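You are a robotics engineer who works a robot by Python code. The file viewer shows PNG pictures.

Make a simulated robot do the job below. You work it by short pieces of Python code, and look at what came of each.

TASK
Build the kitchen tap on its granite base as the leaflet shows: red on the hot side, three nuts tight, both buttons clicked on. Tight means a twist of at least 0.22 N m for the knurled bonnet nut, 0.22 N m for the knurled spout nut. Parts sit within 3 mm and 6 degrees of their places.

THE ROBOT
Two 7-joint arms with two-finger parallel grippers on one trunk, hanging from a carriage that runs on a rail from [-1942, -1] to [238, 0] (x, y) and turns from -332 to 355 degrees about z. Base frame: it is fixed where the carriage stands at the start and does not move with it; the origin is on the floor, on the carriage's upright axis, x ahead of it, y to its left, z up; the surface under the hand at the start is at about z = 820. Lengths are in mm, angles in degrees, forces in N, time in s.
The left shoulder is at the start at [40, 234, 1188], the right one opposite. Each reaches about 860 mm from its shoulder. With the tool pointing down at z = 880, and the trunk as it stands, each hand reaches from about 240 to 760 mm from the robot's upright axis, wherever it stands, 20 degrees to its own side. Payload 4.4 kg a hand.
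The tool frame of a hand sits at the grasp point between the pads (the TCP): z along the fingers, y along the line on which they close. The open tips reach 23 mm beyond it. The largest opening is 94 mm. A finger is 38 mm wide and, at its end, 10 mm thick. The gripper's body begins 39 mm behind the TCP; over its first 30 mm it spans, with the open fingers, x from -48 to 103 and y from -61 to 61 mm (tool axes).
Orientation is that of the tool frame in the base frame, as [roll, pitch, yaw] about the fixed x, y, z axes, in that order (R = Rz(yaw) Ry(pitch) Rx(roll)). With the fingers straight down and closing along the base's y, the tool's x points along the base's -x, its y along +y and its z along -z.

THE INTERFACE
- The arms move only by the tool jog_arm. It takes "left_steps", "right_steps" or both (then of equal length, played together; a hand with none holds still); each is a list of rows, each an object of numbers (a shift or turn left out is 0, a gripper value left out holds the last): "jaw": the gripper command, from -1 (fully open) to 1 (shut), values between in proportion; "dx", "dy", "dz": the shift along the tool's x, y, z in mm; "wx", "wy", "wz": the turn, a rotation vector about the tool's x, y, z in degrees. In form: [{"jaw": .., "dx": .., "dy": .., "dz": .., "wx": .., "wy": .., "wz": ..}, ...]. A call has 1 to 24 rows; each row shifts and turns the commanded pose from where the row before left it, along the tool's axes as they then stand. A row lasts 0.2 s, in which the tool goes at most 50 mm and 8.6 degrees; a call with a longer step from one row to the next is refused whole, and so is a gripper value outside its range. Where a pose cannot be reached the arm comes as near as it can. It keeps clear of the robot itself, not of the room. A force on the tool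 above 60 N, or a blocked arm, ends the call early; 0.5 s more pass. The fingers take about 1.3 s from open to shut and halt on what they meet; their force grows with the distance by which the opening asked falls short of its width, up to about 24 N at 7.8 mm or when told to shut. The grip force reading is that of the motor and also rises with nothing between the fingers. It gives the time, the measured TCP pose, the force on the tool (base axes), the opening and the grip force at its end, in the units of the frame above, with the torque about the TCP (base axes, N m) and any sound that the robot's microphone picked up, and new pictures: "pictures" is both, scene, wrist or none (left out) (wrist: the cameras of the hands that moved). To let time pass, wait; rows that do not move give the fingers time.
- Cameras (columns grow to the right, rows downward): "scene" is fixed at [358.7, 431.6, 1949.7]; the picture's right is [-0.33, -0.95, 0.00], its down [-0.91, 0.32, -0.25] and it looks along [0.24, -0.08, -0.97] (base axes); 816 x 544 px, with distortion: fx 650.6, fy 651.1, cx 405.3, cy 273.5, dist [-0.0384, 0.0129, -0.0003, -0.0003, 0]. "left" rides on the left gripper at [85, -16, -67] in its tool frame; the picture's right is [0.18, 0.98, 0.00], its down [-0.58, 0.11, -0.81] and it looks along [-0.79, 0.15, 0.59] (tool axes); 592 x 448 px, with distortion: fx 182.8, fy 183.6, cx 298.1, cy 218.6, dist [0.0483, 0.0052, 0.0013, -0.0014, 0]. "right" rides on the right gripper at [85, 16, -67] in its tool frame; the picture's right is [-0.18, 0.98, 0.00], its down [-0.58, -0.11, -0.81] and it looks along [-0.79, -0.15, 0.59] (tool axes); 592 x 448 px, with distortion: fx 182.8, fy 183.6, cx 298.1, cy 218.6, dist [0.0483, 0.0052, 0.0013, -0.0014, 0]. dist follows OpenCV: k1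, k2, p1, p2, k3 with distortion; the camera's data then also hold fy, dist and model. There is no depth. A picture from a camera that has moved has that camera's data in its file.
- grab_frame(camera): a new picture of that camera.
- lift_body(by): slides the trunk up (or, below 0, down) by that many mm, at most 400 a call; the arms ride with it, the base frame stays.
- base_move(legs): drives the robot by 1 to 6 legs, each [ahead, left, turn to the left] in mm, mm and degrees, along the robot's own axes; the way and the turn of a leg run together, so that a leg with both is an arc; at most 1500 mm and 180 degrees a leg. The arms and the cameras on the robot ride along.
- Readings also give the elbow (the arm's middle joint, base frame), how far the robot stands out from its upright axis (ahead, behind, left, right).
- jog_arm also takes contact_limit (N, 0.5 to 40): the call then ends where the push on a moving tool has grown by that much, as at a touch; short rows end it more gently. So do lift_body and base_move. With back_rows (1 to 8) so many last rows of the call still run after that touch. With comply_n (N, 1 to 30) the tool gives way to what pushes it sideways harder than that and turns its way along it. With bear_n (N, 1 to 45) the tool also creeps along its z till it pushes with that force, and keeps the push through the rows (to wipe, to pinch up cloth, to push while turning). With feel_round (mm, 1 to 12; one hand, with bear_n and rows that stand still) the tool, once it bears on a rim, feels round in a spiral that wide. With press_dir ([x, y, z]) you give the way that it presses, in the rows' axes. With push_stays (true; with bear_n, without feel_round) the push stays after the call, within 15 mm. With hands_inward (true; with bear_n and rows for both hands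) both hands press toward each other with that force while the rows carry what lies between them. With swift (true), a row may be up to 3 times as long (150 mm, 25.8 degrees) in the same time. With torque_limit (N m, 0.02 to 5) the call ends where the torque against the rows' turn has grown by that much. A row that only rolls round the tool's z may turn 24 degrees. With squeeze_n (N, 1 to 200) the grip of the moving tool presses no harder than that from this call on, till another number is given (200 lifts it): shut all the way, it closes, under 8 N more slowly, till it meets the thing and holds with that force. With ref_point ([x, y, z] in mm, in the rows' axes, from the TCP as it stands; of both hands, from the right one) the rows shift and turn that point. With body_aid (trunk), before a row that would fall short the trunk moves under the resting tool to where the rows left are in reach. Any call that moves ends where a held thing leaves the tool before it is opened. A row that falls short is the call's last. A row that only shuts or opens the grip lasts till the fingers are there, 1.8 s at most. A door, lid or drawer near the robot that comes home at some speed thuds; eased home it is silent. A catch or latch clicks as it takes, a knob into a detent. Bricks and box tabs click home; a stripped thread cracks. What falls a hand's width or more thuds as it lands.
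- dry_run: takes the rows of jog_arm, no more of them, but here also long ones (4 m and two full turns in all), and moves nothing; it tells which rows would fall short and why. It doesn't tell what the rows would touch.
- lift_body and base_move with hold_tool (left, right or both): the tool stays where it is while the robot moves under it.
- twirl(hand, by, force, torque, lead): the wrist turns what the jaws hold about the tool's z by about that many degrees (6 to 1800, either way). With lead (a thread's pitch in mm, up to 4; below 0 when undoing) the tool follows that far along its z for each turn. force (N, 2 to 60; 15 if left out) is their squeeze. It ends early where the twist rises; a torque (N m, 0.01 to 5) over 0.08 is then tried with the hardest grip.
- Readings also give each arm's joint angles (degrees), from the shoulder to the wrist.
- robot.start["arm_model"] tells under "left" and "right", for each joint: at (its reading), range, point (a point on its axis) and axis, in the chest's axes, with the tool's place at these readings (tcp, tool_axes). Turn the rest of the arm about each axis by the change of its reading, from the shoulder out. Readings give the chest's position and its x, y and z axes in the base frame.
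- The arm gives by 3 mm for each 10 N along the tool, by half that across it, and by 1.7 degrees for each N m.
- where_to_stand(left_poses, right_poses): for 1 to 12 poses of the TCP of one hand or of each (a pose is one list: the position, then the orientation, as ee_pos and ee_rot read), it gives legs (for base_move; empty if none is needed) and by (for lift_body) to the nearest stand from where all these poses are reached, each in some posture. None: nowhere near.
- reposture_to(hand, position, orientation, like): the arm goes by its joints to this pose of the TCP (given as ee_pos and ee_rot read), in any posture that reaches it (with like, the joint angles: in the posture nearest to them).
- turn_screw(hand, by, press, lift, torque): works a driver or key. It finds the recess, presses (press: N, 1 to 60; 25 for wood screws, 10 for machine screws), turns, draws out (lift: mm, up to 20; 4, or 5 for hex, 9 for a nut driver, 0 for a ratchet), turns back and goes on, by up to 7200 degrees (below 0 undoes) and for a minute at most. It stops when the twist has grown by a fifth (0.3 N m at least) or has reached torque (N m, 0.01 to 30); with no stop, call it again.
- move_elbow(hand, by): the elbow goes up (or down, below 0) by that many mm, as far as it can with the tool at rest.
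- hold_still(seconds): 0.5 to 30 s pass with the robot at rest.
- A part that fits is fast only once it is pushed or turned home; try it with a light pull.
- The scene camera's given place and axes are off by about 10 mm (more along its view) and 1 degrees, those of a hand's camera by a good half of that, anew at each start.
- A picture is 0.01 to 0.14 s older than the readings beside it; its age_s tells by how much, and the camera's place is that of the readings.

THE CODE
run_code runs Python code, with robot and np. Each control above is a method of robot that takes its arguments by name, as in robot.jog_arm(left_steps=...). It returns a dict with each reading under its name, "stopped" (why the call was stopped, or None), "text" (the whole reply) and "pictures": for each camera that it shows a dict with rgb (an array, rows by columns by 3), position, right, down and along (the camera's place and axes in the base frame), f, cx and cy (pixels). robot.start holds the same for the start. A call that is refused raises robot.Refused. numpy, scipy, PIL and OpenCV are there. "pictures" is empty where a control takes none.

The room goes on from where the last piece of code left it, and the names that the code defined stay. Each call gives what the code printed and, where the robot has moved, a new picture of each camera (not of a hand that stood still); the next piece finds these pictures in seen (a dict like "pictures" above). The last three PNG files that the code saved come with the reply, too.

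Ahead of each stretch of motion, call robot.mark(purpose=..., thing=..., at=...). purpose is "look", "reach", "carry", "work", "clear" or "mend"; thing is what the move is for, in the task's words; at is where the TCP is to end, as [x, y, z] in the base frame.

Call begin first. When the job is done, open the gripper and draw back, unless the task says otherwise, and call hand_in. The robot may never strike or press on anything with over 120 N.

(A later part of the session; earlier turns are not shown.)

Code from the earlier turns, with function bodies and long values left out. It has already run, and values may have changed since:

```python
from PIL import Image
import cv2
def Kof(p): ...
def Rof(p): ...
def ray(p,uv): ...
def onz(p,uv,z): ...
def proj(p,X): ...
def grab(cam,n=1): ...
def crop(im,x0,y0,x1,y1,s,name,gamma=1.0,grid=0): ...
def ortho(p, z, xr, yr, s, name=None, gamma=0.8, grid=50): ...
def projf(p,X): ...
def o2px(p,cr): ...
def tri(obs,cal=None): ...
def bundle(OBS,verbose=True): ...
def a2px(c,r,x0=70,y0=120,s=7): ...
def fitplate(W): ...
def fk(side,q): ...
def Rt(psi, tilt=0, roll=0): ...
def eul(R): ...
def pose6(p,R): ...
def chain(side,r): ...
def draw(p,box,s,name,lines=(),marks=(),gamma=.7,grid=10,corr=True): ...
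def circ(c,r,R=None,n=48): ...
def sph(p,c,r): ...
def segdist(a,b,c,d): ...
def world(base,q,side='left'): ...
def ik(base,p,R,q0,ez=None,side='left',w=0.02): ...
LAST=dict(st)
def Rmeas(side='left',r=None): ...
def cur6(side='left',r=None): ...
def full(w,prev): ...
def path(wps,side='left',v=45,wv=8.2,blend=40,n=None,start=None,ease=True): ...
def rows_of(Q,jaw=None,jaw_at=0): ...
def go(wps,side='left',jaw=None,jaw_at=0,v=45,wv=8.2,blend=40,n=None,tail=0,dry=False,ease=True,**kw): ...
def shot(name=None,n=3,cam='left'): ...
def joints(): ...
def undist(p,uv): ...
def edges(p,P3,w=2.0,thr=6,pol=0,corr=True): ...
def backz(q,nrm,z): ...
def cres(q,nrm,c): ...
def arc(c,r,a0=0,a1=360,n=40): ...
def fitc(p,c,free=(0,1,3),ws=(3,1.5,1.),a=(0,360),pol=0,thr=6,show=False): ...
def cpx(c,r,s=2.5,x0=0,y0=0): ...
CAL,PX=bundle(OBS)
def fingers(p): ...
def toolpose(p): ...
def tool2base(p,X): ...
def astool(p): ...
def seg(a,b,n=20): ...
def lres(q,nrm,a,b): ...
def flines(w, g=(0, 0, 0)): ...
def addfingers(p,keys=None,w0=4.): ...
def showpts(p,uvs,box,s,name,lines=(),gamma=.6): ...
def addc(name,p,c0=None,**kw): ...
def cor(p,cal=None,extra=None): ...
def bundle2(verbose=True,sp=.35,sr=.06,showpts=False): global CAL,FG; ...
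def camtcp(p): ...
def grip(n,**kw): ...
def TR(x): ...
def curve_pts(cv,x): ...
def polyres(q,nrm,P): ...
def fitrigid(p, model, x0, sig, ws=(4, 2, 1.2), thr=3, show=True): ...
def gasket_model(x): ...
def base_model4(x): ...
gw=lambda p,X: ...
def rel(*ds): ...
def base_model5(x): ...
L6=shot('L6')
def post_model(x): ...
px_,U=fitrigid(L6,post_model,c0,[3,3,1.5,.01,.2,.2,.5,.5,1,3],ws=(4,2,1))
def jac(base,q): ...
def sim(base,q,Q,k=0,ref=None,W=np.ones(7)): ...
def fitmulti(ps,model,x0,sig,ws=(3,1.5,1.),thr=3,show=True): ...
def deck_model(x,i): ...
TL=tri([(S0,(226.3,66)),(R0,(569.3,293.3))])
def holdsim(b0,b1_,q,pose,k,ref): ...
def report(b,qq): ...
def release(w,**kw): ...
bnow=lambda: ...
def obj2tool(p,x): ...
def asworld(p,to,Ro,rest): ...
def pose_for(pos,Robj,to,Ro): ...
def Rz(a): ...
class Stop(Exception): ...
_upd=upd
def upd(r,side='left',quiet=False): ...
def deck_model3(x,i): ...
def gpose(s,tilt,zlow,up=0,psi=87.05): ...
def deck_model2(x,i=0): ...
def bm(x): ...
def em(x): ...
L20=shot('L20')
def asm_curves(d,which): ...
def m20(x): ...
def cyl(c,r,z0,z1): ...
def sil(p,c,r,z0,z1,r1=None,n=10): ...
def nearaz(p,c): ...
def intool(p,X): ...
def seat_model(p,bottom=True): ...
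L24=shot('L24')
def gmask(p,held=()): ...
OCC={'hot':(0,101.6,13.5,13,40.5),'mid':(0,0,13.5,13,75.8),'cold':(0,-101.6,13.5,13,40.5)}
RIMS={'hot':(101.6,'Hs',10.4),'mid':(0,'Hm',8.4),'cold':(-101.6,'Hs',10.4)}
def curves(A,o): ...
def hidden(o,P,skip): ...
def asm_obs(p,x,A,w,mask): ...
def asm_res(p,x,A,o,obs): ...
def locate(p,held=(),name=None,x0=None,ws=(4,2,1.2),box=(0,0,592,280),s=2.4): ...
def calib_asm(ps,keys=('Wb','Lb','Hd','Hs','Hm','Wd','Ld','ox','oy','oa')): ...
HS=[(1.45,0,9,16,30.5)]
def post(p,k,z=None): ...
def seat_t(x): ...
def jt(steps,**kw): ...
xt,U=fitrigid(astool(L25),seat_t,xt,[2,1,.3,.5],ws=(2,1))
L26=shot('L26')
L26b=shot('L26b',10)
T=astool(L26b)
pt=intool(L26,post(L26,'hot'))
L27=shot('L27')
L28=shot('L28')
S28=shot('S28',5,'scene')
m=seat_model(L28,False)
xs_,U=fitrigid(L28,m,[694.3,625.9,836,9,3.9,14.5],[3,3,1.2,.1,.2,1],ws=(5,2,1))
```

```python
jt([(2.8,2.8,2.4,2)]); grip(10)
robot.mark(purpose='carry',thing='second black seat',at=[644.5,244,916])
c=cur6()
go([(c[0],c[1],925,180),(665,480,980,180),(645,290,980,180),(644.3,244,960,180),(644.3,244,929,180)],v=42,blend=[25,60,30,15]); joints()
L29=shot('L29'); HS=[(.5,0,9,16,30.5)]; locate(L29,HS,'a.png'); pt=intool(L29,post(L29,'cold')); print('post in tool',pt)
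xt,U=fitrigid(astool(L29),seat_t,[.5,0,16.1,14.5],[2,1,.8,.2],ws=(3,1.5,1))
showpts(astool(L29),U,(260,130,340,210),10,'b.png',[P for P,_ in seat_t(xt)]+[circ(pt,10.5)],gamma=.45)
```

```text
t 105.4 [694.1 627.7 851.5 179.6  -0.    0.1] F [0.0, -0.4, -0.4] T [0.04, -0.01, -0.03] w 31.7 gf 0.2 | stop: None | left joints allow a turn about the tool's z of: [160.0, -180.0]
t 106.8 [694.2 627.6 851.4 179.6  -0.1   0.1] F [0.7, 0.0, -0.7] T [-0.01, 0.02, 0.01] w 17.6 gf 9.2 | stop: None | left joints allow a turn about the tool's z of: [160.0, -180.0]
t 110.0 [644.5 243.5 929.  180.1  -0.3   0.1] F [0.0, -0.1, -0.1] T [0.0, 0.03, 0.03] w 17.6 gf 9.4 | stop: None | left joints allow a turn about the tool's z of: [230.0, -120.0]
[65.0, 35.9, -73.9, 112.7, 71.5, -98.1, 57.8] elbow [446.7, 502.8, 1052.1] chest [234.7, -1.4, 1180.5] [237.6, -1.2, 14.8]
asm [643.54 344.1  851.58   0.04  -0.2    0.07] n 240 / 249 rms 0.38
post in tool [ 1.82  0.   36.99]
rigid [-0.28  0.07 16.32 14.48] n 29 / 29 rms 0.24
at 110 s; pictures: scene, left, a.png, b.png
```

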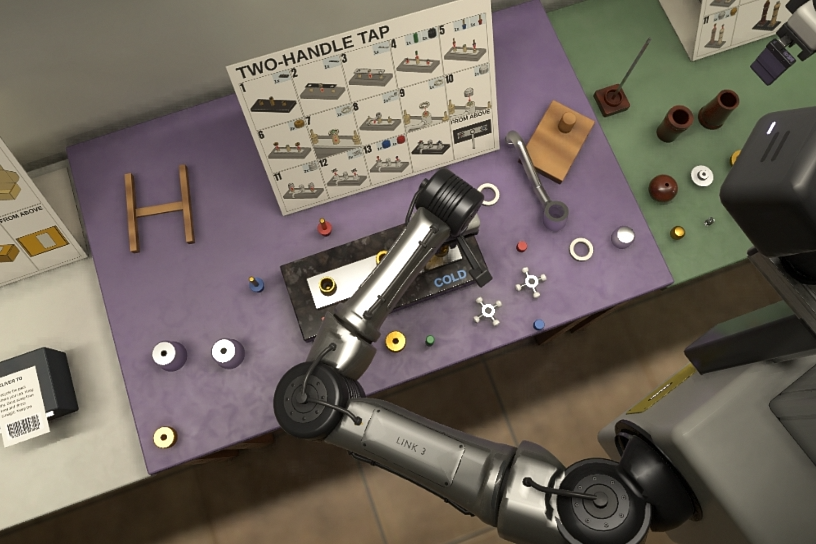

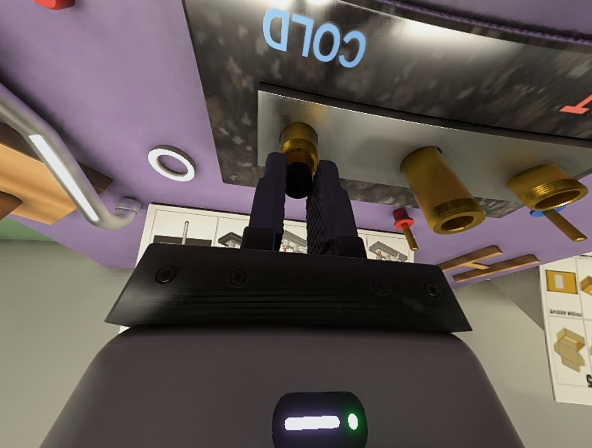

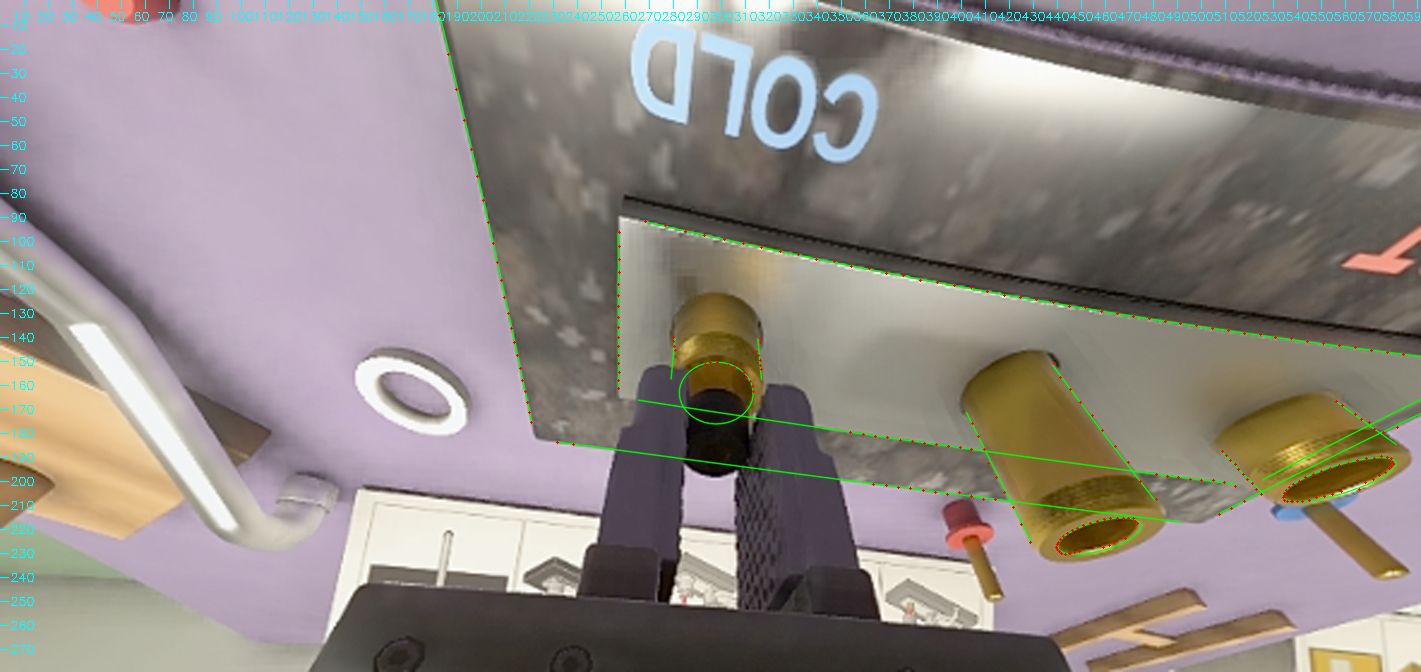

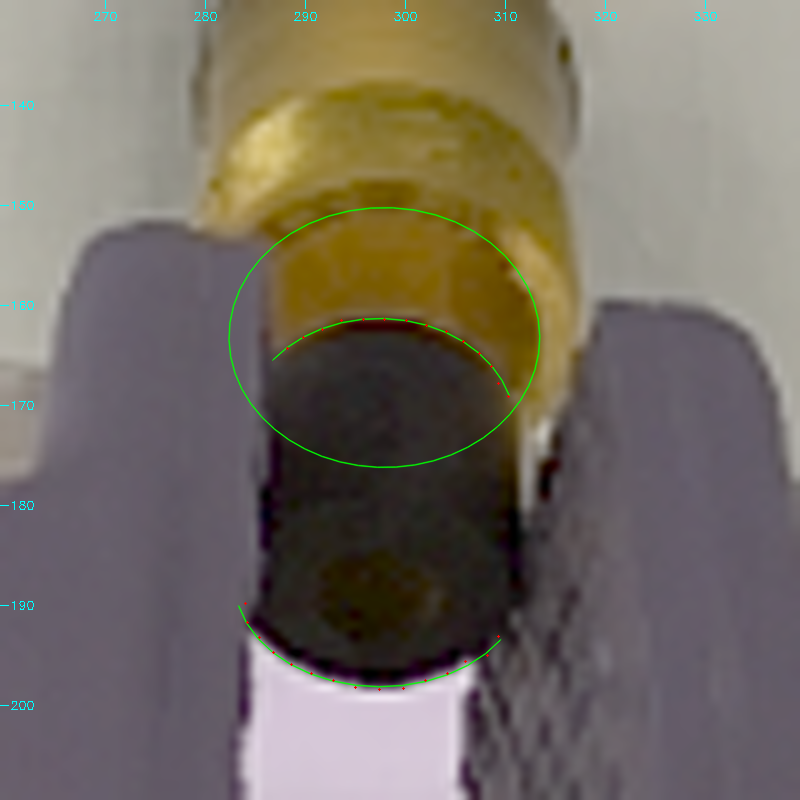

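```python
r=jt([(1.9,-.05,2.5,1),(0,0,10.3,4)],contact_limit=4.5)
L30=shot('L30'); locate(L30,HS); pt=intool(L30,post(L30,'cold')); print('post in tool',pt)
crop(L30,250,120,350,220,7,'a.png',.5,10)
```

```text
t 111.4 [642.9 243.3 916.2 180.   -0.4   0.1] F [3.0, -0.9, 0.2] T [0.0, -0.08, 0.0] w 17.6 gf 9.0 | stop: None | left joints allow a turn about the tool's z of: [230.0, -120.0]
asm [643.66 344.73 851.43  -0.    -0.18   0.14] n 205 / 211 rms 0.30
post in tool [-0.68 -0.38 24.56]
at 111 s; pictures: scene, left, a.png
```

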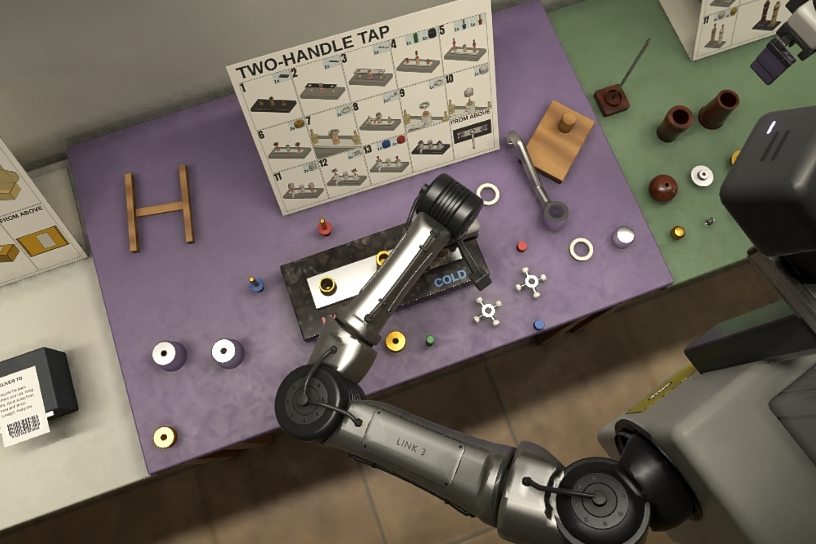

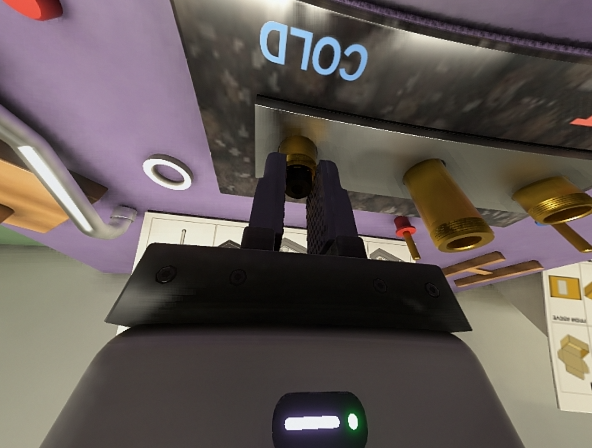

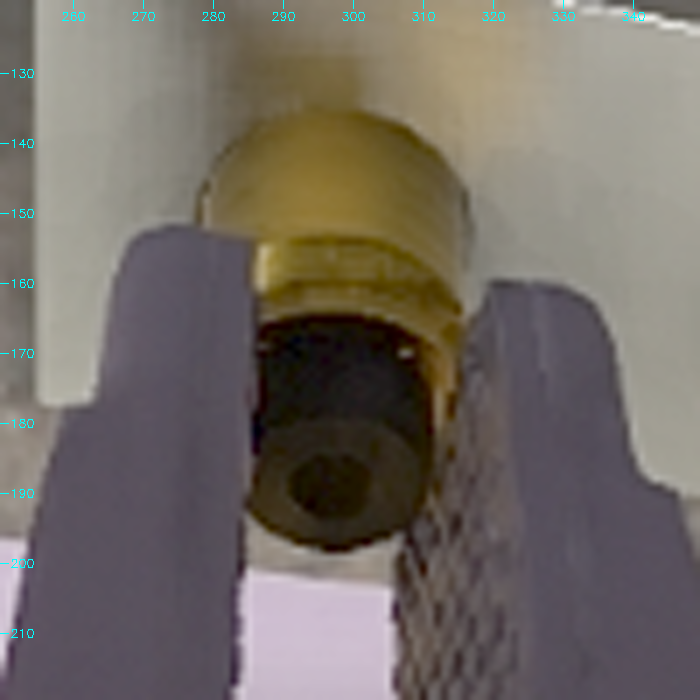

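```python
robot.mark(purpose='clear',thing='second black seat',at=[642,244,940])
release(32)
robot.mark(purpose='reach',thing='green diverter',at=[503.4,314.2,868])
wps=[(642,244,940,180),(520,305,935,180),(503.4,314.2,905,180),(503.4,314.2,872,180)]
r=go(wps,v=36,blend=[15,30,12],dry=True)
go(wps,v=36,blend=[15,30,12]); joints()
L31=shot('L31'); S31=shot('S31',5,'scene')
def cyl_model(p,H=None,bottom=True,zs=(2,25)):
    def m(x):
        c=x[:3]; a=nearaz(p,c); cs=[(arc(c,x[3]-.3,a+90,a+270,n=20),0)]
        if bottom: cs+=[(arc([c[0],c[1],c[2]-x[4]],x[3],a-70,a+70,16),0)]
        return cs+[(s,0) for s in sil(p,c,x[3],c[2]-zs[0],c[2]-zs[1],n=10)]
    return m
m=cyl_model(L31); xg,U=fitrigid(L31,m,[503.4,314.2,857,6.9,35],[3,3,1.5,.3,1.5],ws=(6,3,1)); print(intool(L31,xg[:3]))
showpts(L31,U,(240,120,350,230),8,'a.png',[P for P,_ in m(xg)],gamma=.6)
crop(S31,305,225,465,305,8,'b.png',.7,10)
```

```text
t 112.2 [641.2 244.4 915.2 180.   -0.4  -0. ] F [0.5, -0.1, -0.3] T [-0.03, -0.02, 0.0] w 32.4 gf 0.1 | stop: None | left joints allow a turn about the tool's z of: [230.0, -120.0]
8 rows: every row is in reach
t 114.2 [503.2 312.6 872.8 180.2   0.2  -0.1] F [0.1, -0.2, 0.0] T [0.02, 0.05, -0.01] w 32.4 gf 0.0 | stop: None | left joints allow a turn about the tool's z of: [240.0, -130.0]
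[52.6, 58.2, -76.7, 133.9, 63.2, -89.7, 58.7] elbow [308.0, 576.4, 1050.6] chest [234.7, -1.2, 1180.6] [237.6, -1.2, 14.8]
rigid [501.82 313.1  856.66   7.    33.01] n 58 / 58 rms 0.20
[ 1.25  0.37 16.18]
at 114 s; pictures: scene, left, a.png, b.png
```

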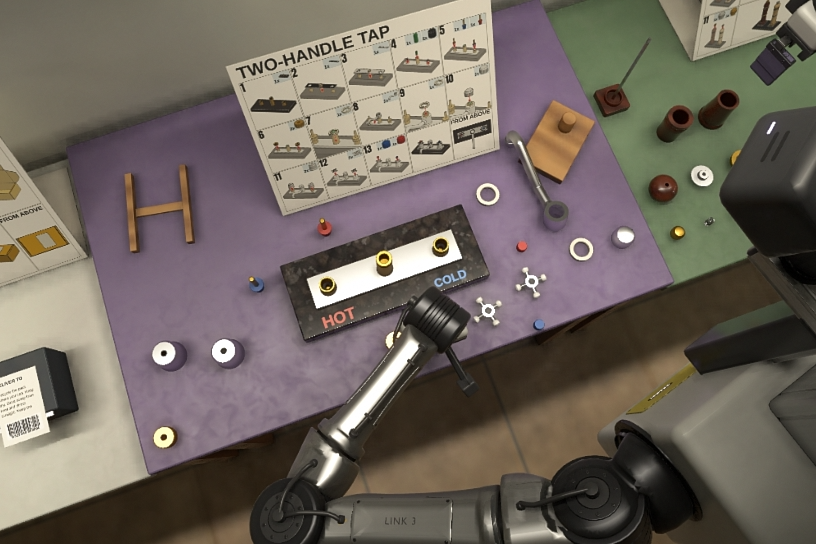

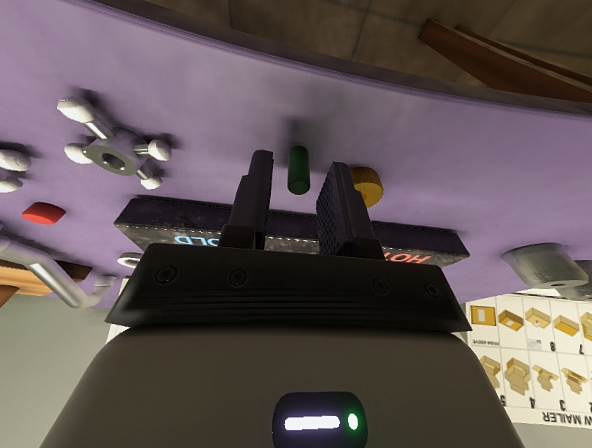

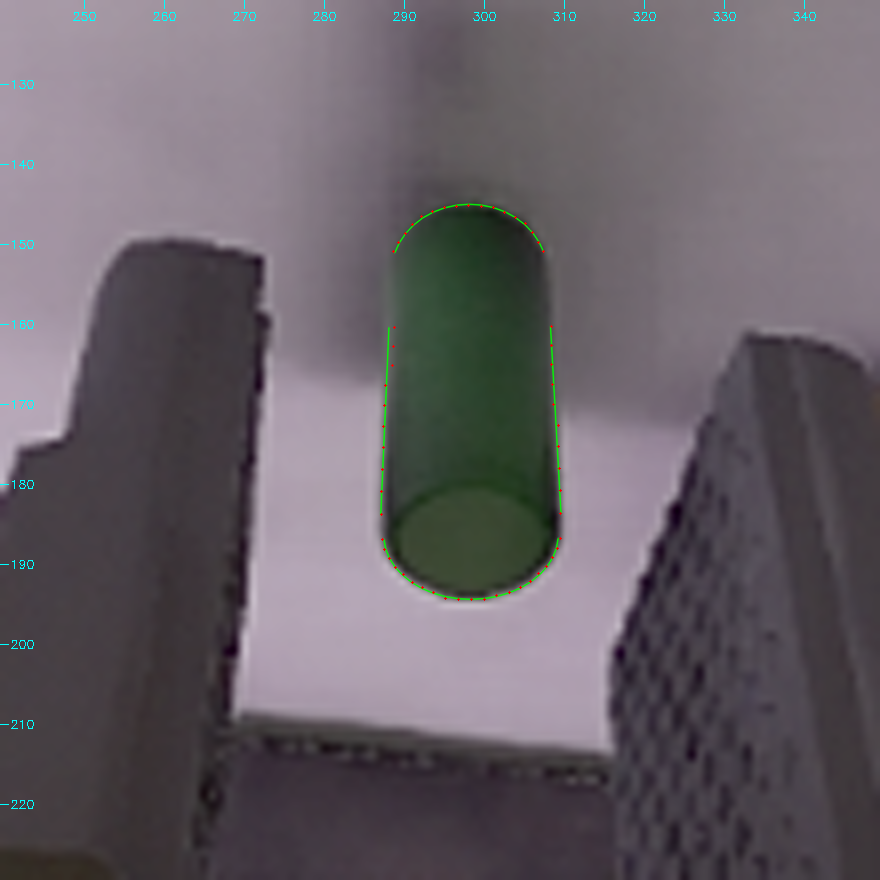

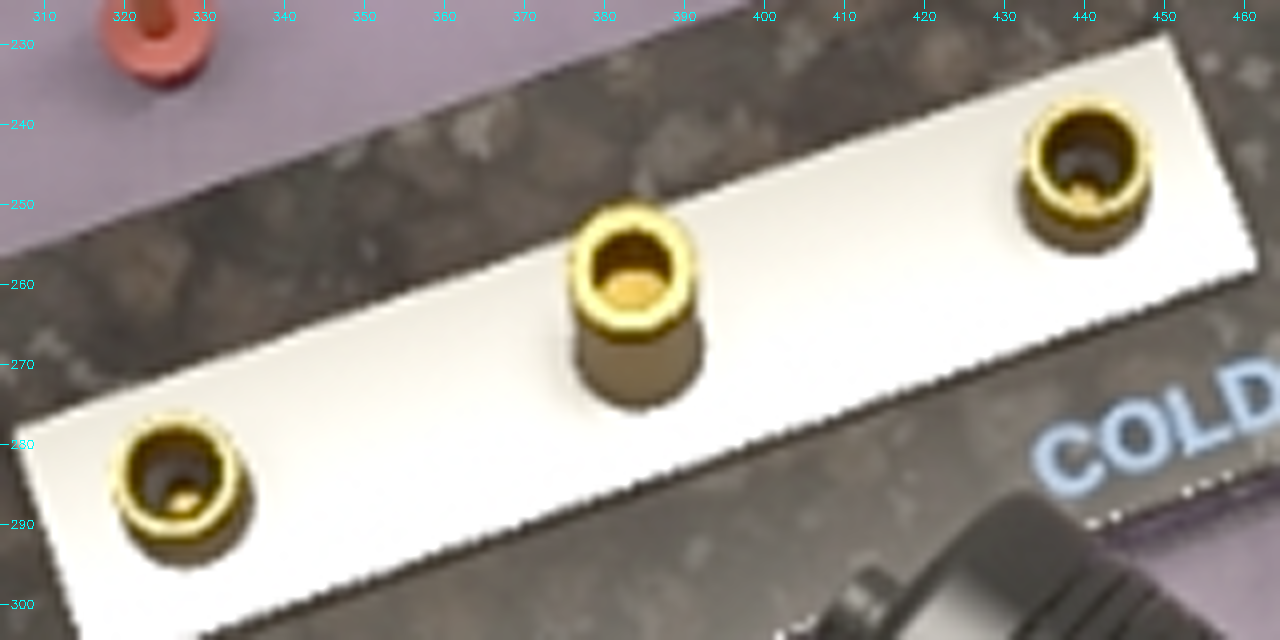

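```python
jt([(1,.4,6,2)]); grip(10)
robot.mark(purpose='carry',thing='green diverter',at=[644,345,952])
c=cur6()
go([(c[0]+3,c[1],960,180),(625,341,1000,180),(644,345,995,180),(644,345,978,180)],v=40,blend=[40,15,8]); joints()
L32=shot('L32'); HS=[(0,0,7,10,45)]; locate(L32,HS,'a.png'); pt=intool(L32,post(L32,'mid')); print('post in tool',pt)
def rod_t(r,H,top=True):
    # x: x,y,z of the top, lean about y
    def m(x):
        b=np.array([x[0]+x[3],x[1],x[2]+H]); return [(arc(x[:3],r-.3,110,250,14),0),(arc(b,r,-70,70,14),0)]
    return m
m=rod_t(7,33.2); xt,U=fitrigid(astool(L32),m,[.2,0,10.3,0],[2,1,.7,.3],ws=(3,1.5,1))
showpts(astool(L32),U,(260,120,340,215),9,'b.png',[P for P,_ in m(xt)]+[circ(pt,8.5)],gamma=.55)
```

```text
t 114.9 [503.2 312.7 866.1 180.2   0.3  -0.1] F [0.2, 1.2, 0.3] T [0.02, 0.0, 0.0] w 32.4 gf 0.1 | stop: None | left joints allow a turn about the tool's z of: [240.0, -130.0]
t 116.7 [503.1 312.7 866.1 180.2   0.3  -0.1] F [0.3, 0.0, 0.3] T [-0.01, 0.0, 0.0] w 13.9 gf 8.8 | stop: None | left joints allow a turn about the tool's z of: [240.0, -130.0]
t 118.8 [643.3 343.8 977.6 180.2   0.1  -0.1] F [0.4, 0.4, -0.3] T [0.02, -0.01, -0.03] w 14.0 gf 9.4 | stop: None | left joints allow a turn about the tool's z of: [220.0, -130.0]
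[68.3, 47.6, -68.8, 111.7, 78.1, -99.7, 45.6] elbow [397.4, 551.0, 1092.4] chest [235.9, -0.4, 1183.5] [237.5, -1.2, 14.8]
asm [644.06 345.8  849.51   0.01  -0.16   0.01] n 319 / 328 rms 0.36
post in tool [ 0.12  1.28 51.03]
rigid [ 0.96 -0.4  10.07  0.17] n 25 / 25 rms 0.15
at 119 s; pictures: scene, left, a.png, b.png
```

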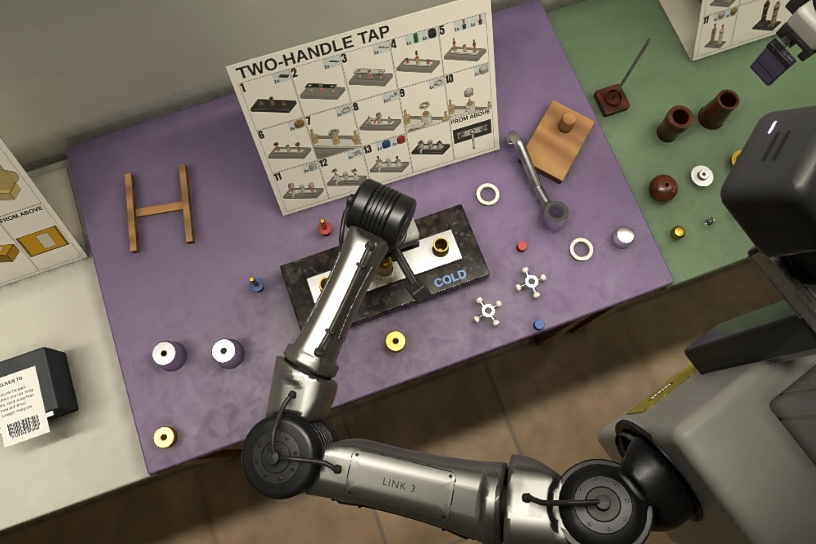

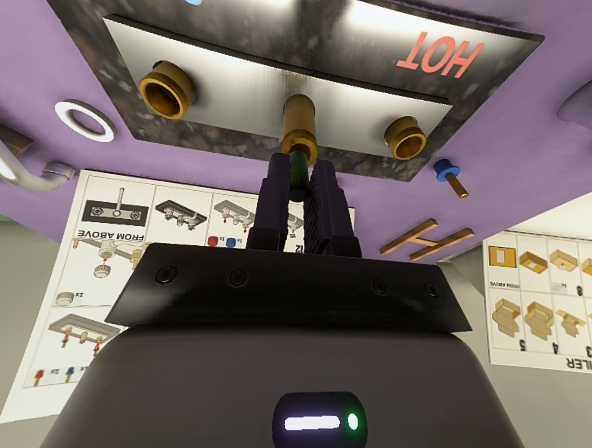

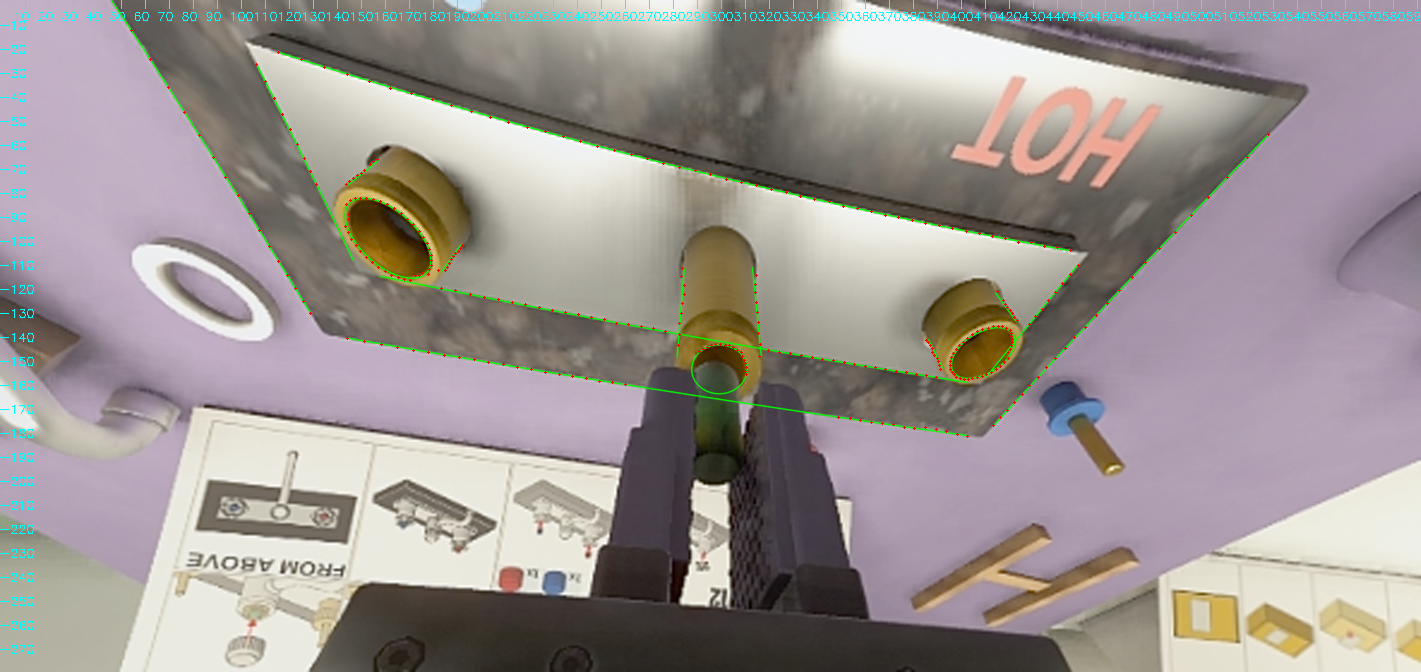

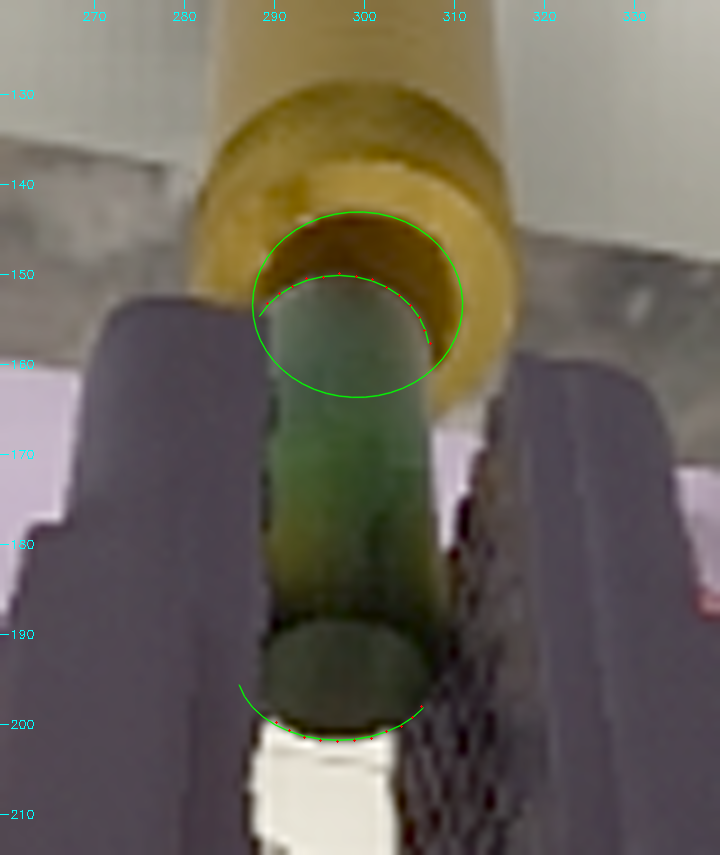

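```python
calib_asm([L20,L24,L29,L32]); locate(L32,HS); pt=intool(L32,post(L32,'mid')); print(pt)
r=jt([(pt[0]-1.1-.4,pt[1]+.2,3,1),(0,0,pt[2]-23-1.5-3,7)],contact_limit=4.5)
L33=shot('L33'); locate(L33,HS); pt=intool(L33,post(L33,'mid')); print('post in tool',pt)
crop(L33,250,120,350,220,7,'a.png',.5,10)
def leaflet(p,name,u=(0,430),v=(0,305),s=3):
    BL=PX['lfBL']; ex=PX['lfBR']-BL; ex[2]=0; ex/=np.linalg.norm(ex); ey=TL-BL; ey-=ex*(ey@ex); ey/=np.linalg.norm(ey)
    U_,V_=np.meshgrid(np.arange(u[0],u[1],1/s),np.arange(v[1],v[0],-1/s)); P=BL+U_[...,None]*ex+V_[...,None]*ey
    uv=projf(cor(p),P).astype(np.float32); o=cv2.remap(p['rgb'],uv[...,0],uv[...,1],cv2.INTER_CUBIC); o=(255*(o/255.)**1.4).astype(np.uint8); Image.fromarray(o).save(name)
leaflet(L32,'b.png',(240,430),(0,130),7)
```

```text
{'Wb': 69.31, 'Wf': 67.4, 'Lb': 169.27, 'Hd': 14.06, 'Hs': 40.37, 'Hm': 75.42, 'Wd': 27.77, 'Ld': 131.68, 'ox': -0.18, 'oy': -0.05, 'oa': -0.08}
[[642.93 346.17 851.96   0.02   0.03  -0.01]
 [643.92 345.89 851.73   0.03   0.05  -0.07]
 [643.42 344.05 851.9    0.03  -0.08   0.04]
 [644.04 345.79 849.67   0.01  -0.08   0.  ]]
asm [644.04 345.78 849.67  -0.    -0.07   0.  ] n 321 / 328 rms 0.36
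[ 0.02  1.27 51.24]
t 120.0 [644.5 345.3 972.5 180.2   0.1  -0.1] F [-0.4, 0.2, 0.9] T [0.0, -0.02, -0.03] w 14.0 gf 9.2 | stop: stopped in row 4 (left hand): the force on the tool changed by as much as was asked; the commanded pose now lies on the row's line, as far along as the tool got | left joints allow a turn about the tool's z of: [210.0, -130.0] ; stopped in row 4 (left hand): the force on the tool changed by as much as was asked; the commanded pose now lies on the row's line, as far along as the tool got
asm [643.26 344.66 850.84   0.03  -0.04   0.03] n 313 / 314 rms 0.35
post in tool [ 1.34 -0.92 45.87]
at 120 s; pictures: scene, left, a.png, b.png
```

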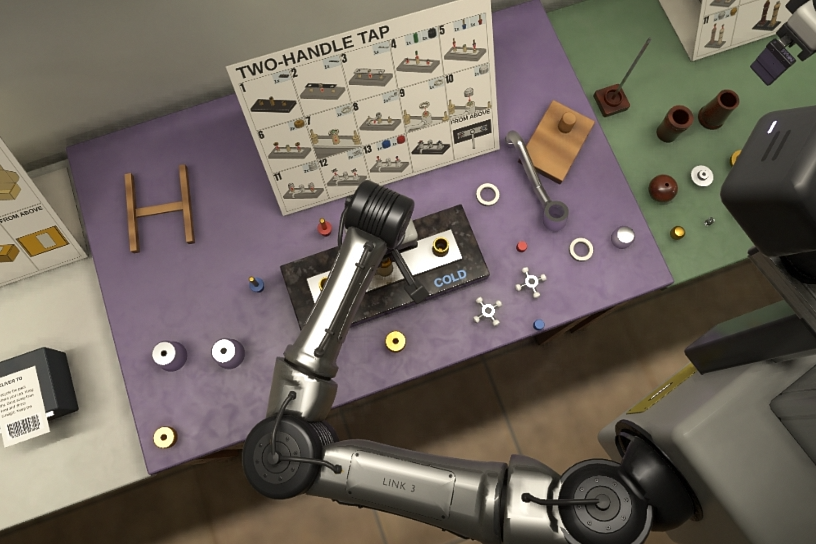

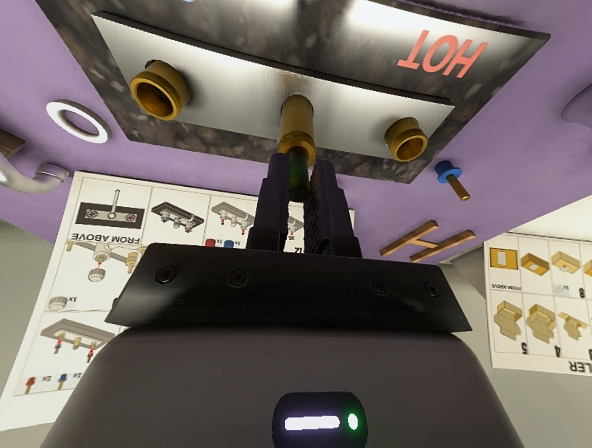

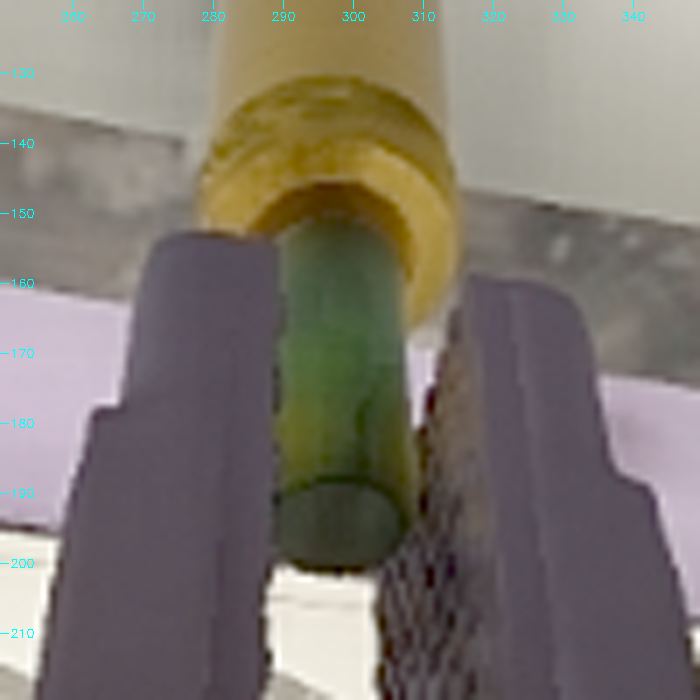

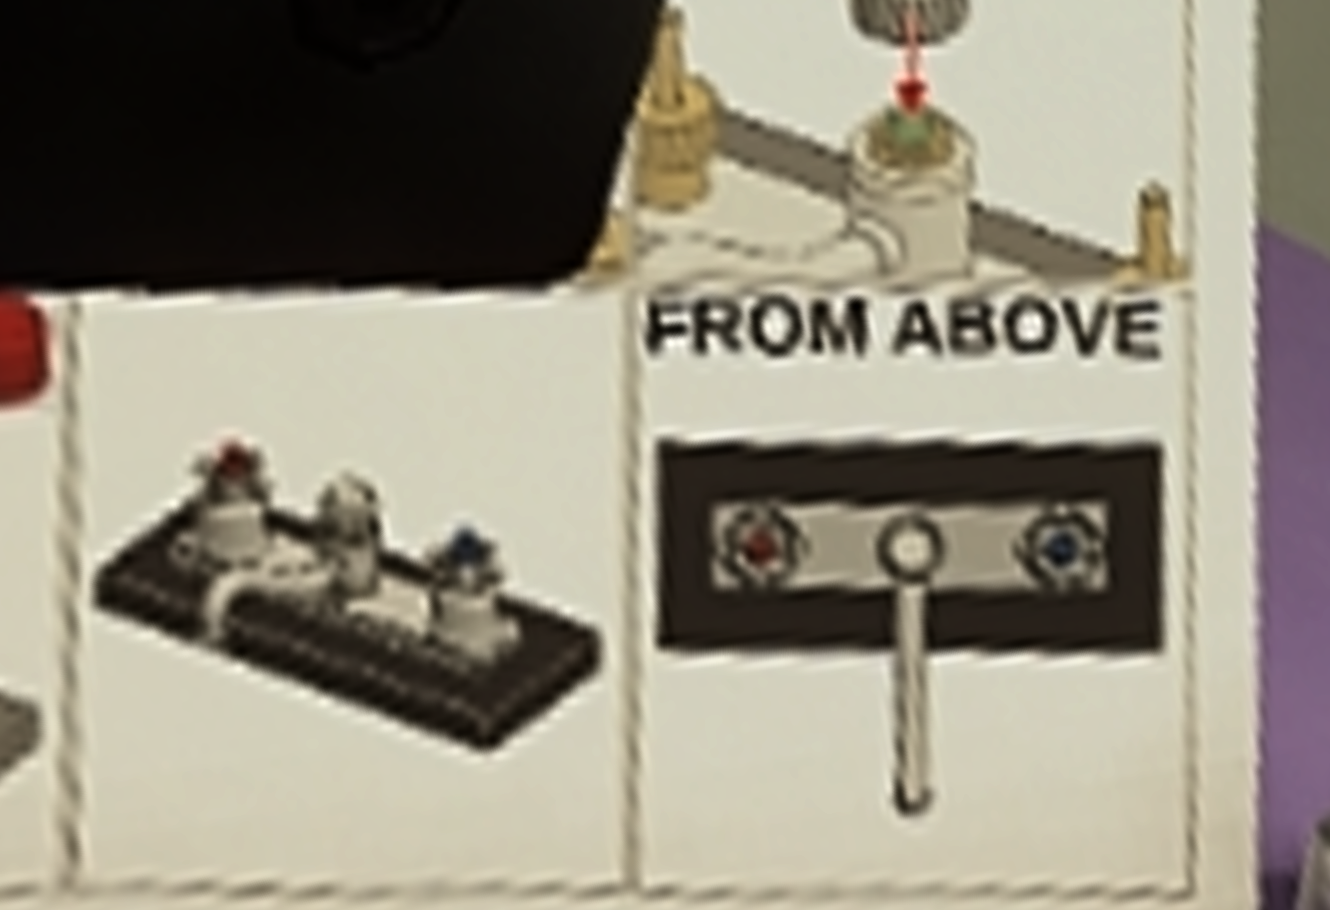

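```python
r=upd(robot.jog_arm(left_steps=[{'dy':-.6},{'dx':0}],squeeze_n=20) ) if False else None
r=upd(robot.jog_arm(left_steps=[{'jaw':1},{'dx':0}],squeeze_n=20,bear_n=5,feel_round=2))
print(r['text'])
L34=shot('L34'); locate(L34,HS); pt=intool(L34,post(L34,'mid')); print('post in tool',pt)
crop(L34,250,120,350,220,7,'a.png',.5,10)
```

```text
t 124.7 [642.1 345.4 950.6 180.2   0.1  -0.1] F [0.2, 0.1, -0.1] T [0.0, -0.02, -0.03] w 13.4 gf 24.1 | stop: stopped in row 2 (left hand): it sank and bears again, or is held from two sides; the commanded pose is now the measured one | left joints allow a turn about the tool's z of: [220.0, -130.0] ; the left tool went since the first touch: [-1.0, -0.4, -22.1] ; stopped in row 2 (left hand): it sank and bears again, or is held from two sides; the commanded pose is now the measured one
Traceback (most recent call last):
  File "code64", line 3, in <module>
    r=upd(robot.jog_arm(left_steps=[{'jaw':1},{'dx':0}],squeeze_n=20,bear_n=5,feel_round=2))
  File "code36", line 6, in upd
    if r['stopped'] and 'as much as was asked' not in r['stopped']: raise Stop(r['stopped'])
                                                                    ^^^^^^^^^^^^^^^^^^^^^^^^
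Stop: stopped in row 2 (left hand): it sank and bears again, or is held from two sides; the commanded pose is now the measured one
at 125 s; pictures: scene, left
```

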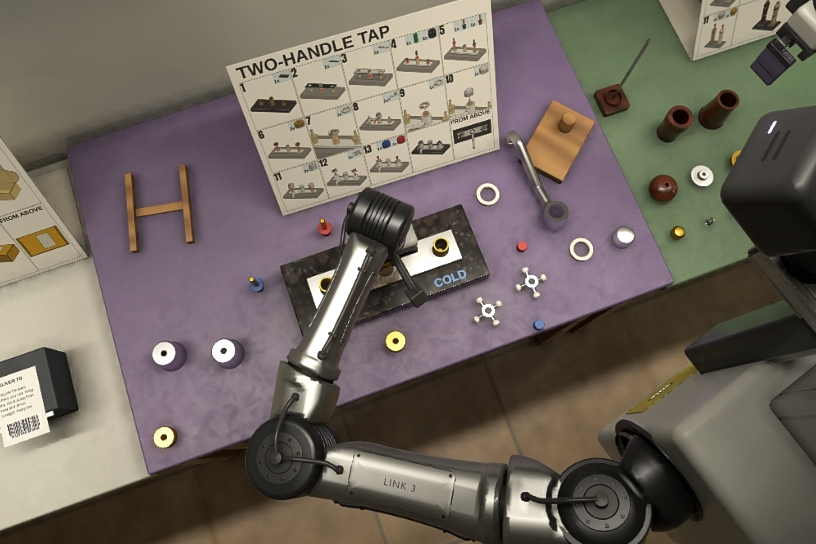

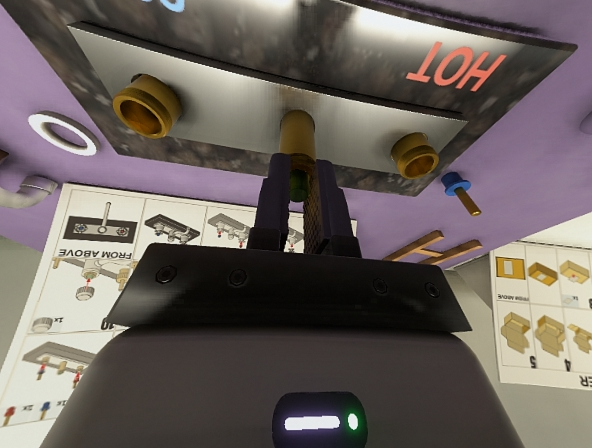

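```python
OKS=('as much as was asked','it sank and bears again')
def upd(r,side='left',quiet=False):
    _upd(r,side,quiet)
    if r['stopped'] and not any(s in r['stopped'] for s in OKS): raise Stop(r['stopped'])
    return r
def _upd(r,side='left',quiet=False):
    global LAST
    LAST=r
    for c,p in r.get('pictures',{}).items(): p['cam']=c
    extra=[l for l in r['text'].split('\n') if not any(l.startswith(k) for k in ('t:','left_','right_','trunk','robot x','stands','chest','at ','stopped in','left joints allow','right joints allow'))]
    print('t %.1f'%r['t'],cur6(side),'F',r[side+'_force'],'T',r[side+'_wrist_torque'],'w',r[side+'_grip_width'],'gf',r[side+'_gripper_force'],'| stop:',(r['stopped'] or '').split('; the comm')[0],'|',' ; '.join(extra))
    return r
robot.mark(purpose='clear',thing='green diverter',at=[643,345,985])
release(30)
robot.mark(purpose='reach',thing='red cartridge',at=[755.5,419.8,879])
go([(643,346,985,180),(745,413,975,180),(755.5,419.8,940,180),(755.5,419.8,890,180)],v=36,blend=[15,30,12]); joints()
L35=shot('L35'); S35=shot('S35',5,'scene')
def cart_model(p):
    def m(x):
        c=x[:3]; a=nearaz(p,c); rf,rs,Hs_,rb,Hb=x[3:8]
        cs=[(arc(c,rf,a+20,a+160,14),0),(arc(c,rf,a-160,a-20,14),0),(arc(c,rs,a-70,a+70,8),0),(arc([c[0],c[1],c[2]+Hs_],rs-.4,a+100,a+260,8),0),(arc([c[0],c[1],c[2]-Hb],rb,a-60,a+60,12),0)]
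        return cs+[(s,0) for s in sil(p,c,rs,c[2]+8,c[2]+Hs_-3,n=10)]
    return m
m=cart_model(L35); xc,U=fitrigid(L35,m,[755.5,419.8,846,13,4.4,38,9,23.5],[3,3,1.5,.4,.3,1.5,.3,1.5],ws=(6,3,1)); print(intool(L35,xc[:3]))
showpts(L35,U,(240,110,350,230),8,'a.png',[P for P,_ in m(xc)],gamma=.6)
crop(S35,305,225,465,305,8,'b.png',.7,10)
```

```text
t 125.5 [642.1 345.4 950.6 180.2   0.1  -0.1] F [-0.1, 0.4, 1.0] T [-0.03, -0.01, 0.01] w 30.3 gf 0.0 | stop:  | 
t 127.7 [757.  418.8 890.5 180.1   0.2   0. ] F [-0.5, 0.8, 0.2] T [0.01, -0.02, 0.01] w 30.3 gf 0.0 | stop:  | 
[66.4, 37.4, -71.3, 76.6, 71.1, -89.4, 21.4] elbow [443.0, 509.2, 1063.6] chest [235.6, -0.4, 1182.9] [237.6, -1.2, 14.8]
rigid [754.62 418.49 842.31  12.86   4.38  40.34   9.    21.34] n 73 / 76 rms 0.30
[ 1.74  0.75 46.18]
at 128 s; pictures: scene, left, a.png, b.png
```

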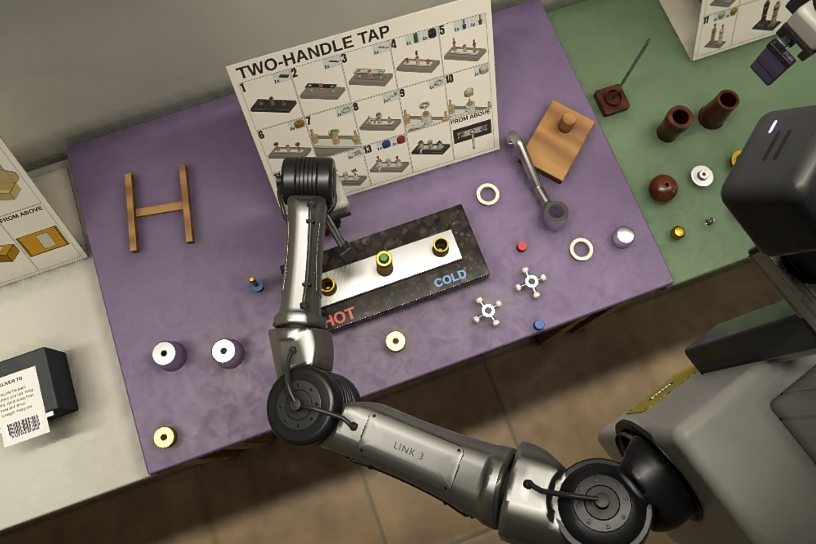

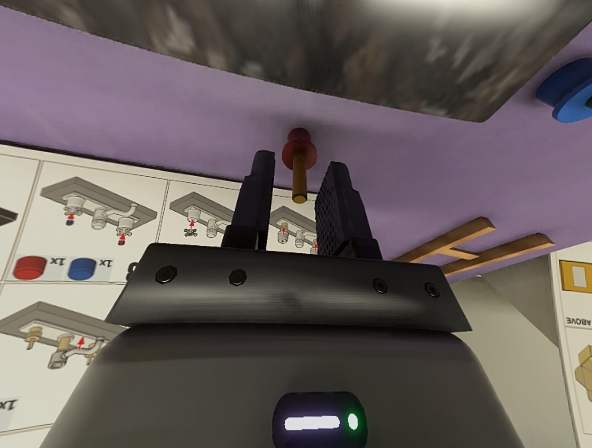

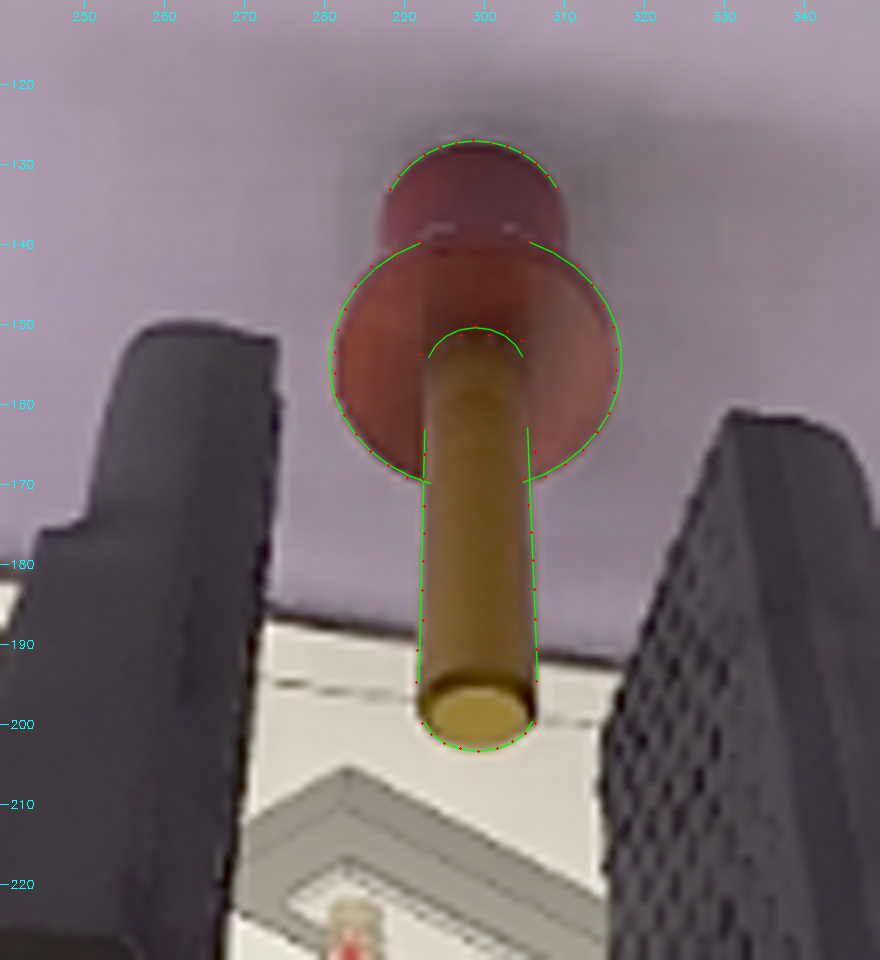

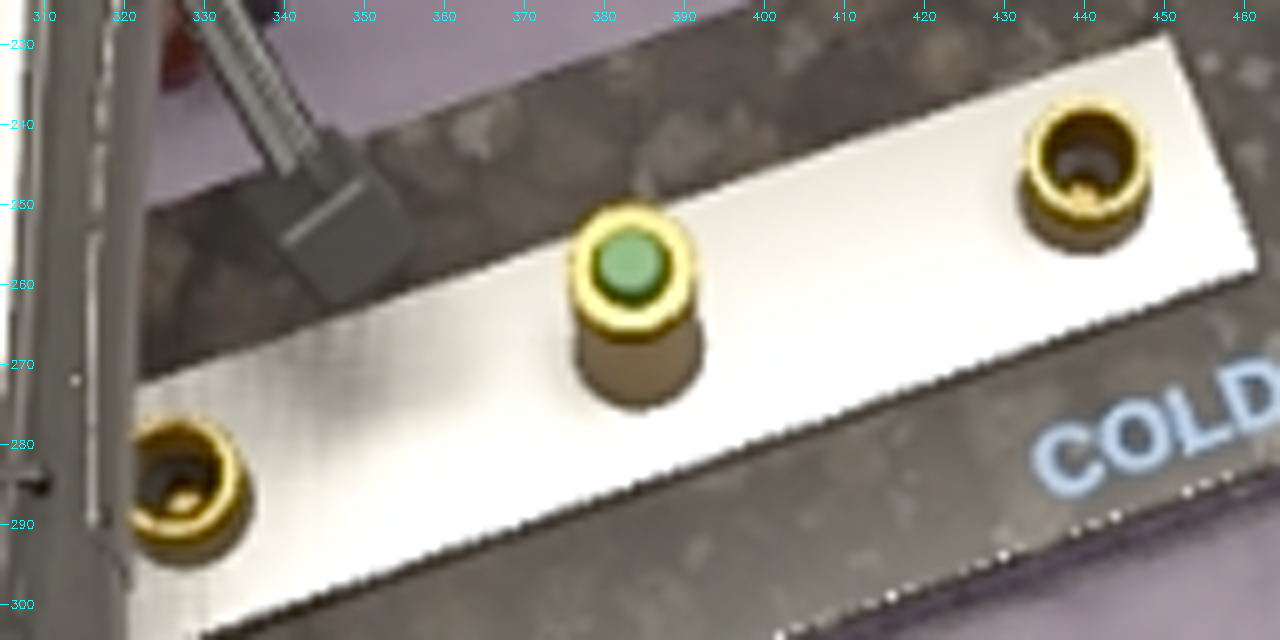

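```python
jt([(1.2,.75,16,3)]); grip(20)
robot.mark(purpose='carry',thing='red cartridge',at=[644,447,924])
c=cur6()
go([(c[0],c[1],965,180),(660,443,972,180),(644,447,965,180),(644,447,950,180)],v=36,blend=[30,15,6]); joints()
RIMS.pop('mid',None); OCC['mid']=(0,0,13.5,13,80)
L36=shot('L36'); HC=[(0,0,13,28,32),(0,0,9,30,52),(0,0,5,-12,30)]; locate(L36,HC,'a.png'); pt=intool(L36,post(L36,'hot')); print('post in tool',pt)
def cart_t(x):
    c=x[:3]; return [(arc(c,12.9,-75,75,20),0),(arc([c[0]+x[3],c[1]+x[4],c[2]+21.4],9,-65,65,14),0),(arc([c[0]-1.9*x[3],c[1]-1.9*x[4],c[2]-40.3],4,110,250,8),0)]
xt,U=fitrigid(astool(L36),cart_t,[.3,0,30,0,0],[2,1,1,.2,.2],ws=(4,1.5,1))
showpts(astool(L36),U,(260,110,340,235),8,'b.png',[P for P,_ in cart_t(xt)]+[circ(pt,10.5)],gamma=.55)
```

```text
t 128.5 [755.4 420.7 873.6 180.2   0.1  -0.1] F [0.2, 0.9, -0.1] T [0.01, -0.01, -0.01] w 30.3 gf 0.1 | stop:  | 
t 130.2 [755.4 420.1 874.1 180.2   0.1  -0.1] F [-0.5, -0.2, -0.3] T [0.0, 0.02, 0.04] w 8.3 gf 18.7 | stop:  | 
t 132.4 [644.4 449.2 950.4 179.7  -0.2   0.3] F [0.5, -0.1, -0.4] T [-0.02, 0.01, -0.04] w 8.3 gf 18.9 | stop:  | 
[64.5, 56.1, -67.1, 102.8, 76.9, -94.1, 28.1] elbow [342.2, 575.0, 1095.3] chest [235.6, -0.3, 1183.2] [237.6, -1.2, 14.8]
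asm [643.62 343.64 850.83   0.01  -0.06  -0.06] n 171 / 174 rms 0.30
post in tool [ 1.34 -1.16 58.28]
rigid [ 2.62  0.09 29.58 -0.35 -0.04] n 30 / 34 rms 0.33
at 132 s; pictures: scene, left, a.png, b.png
```

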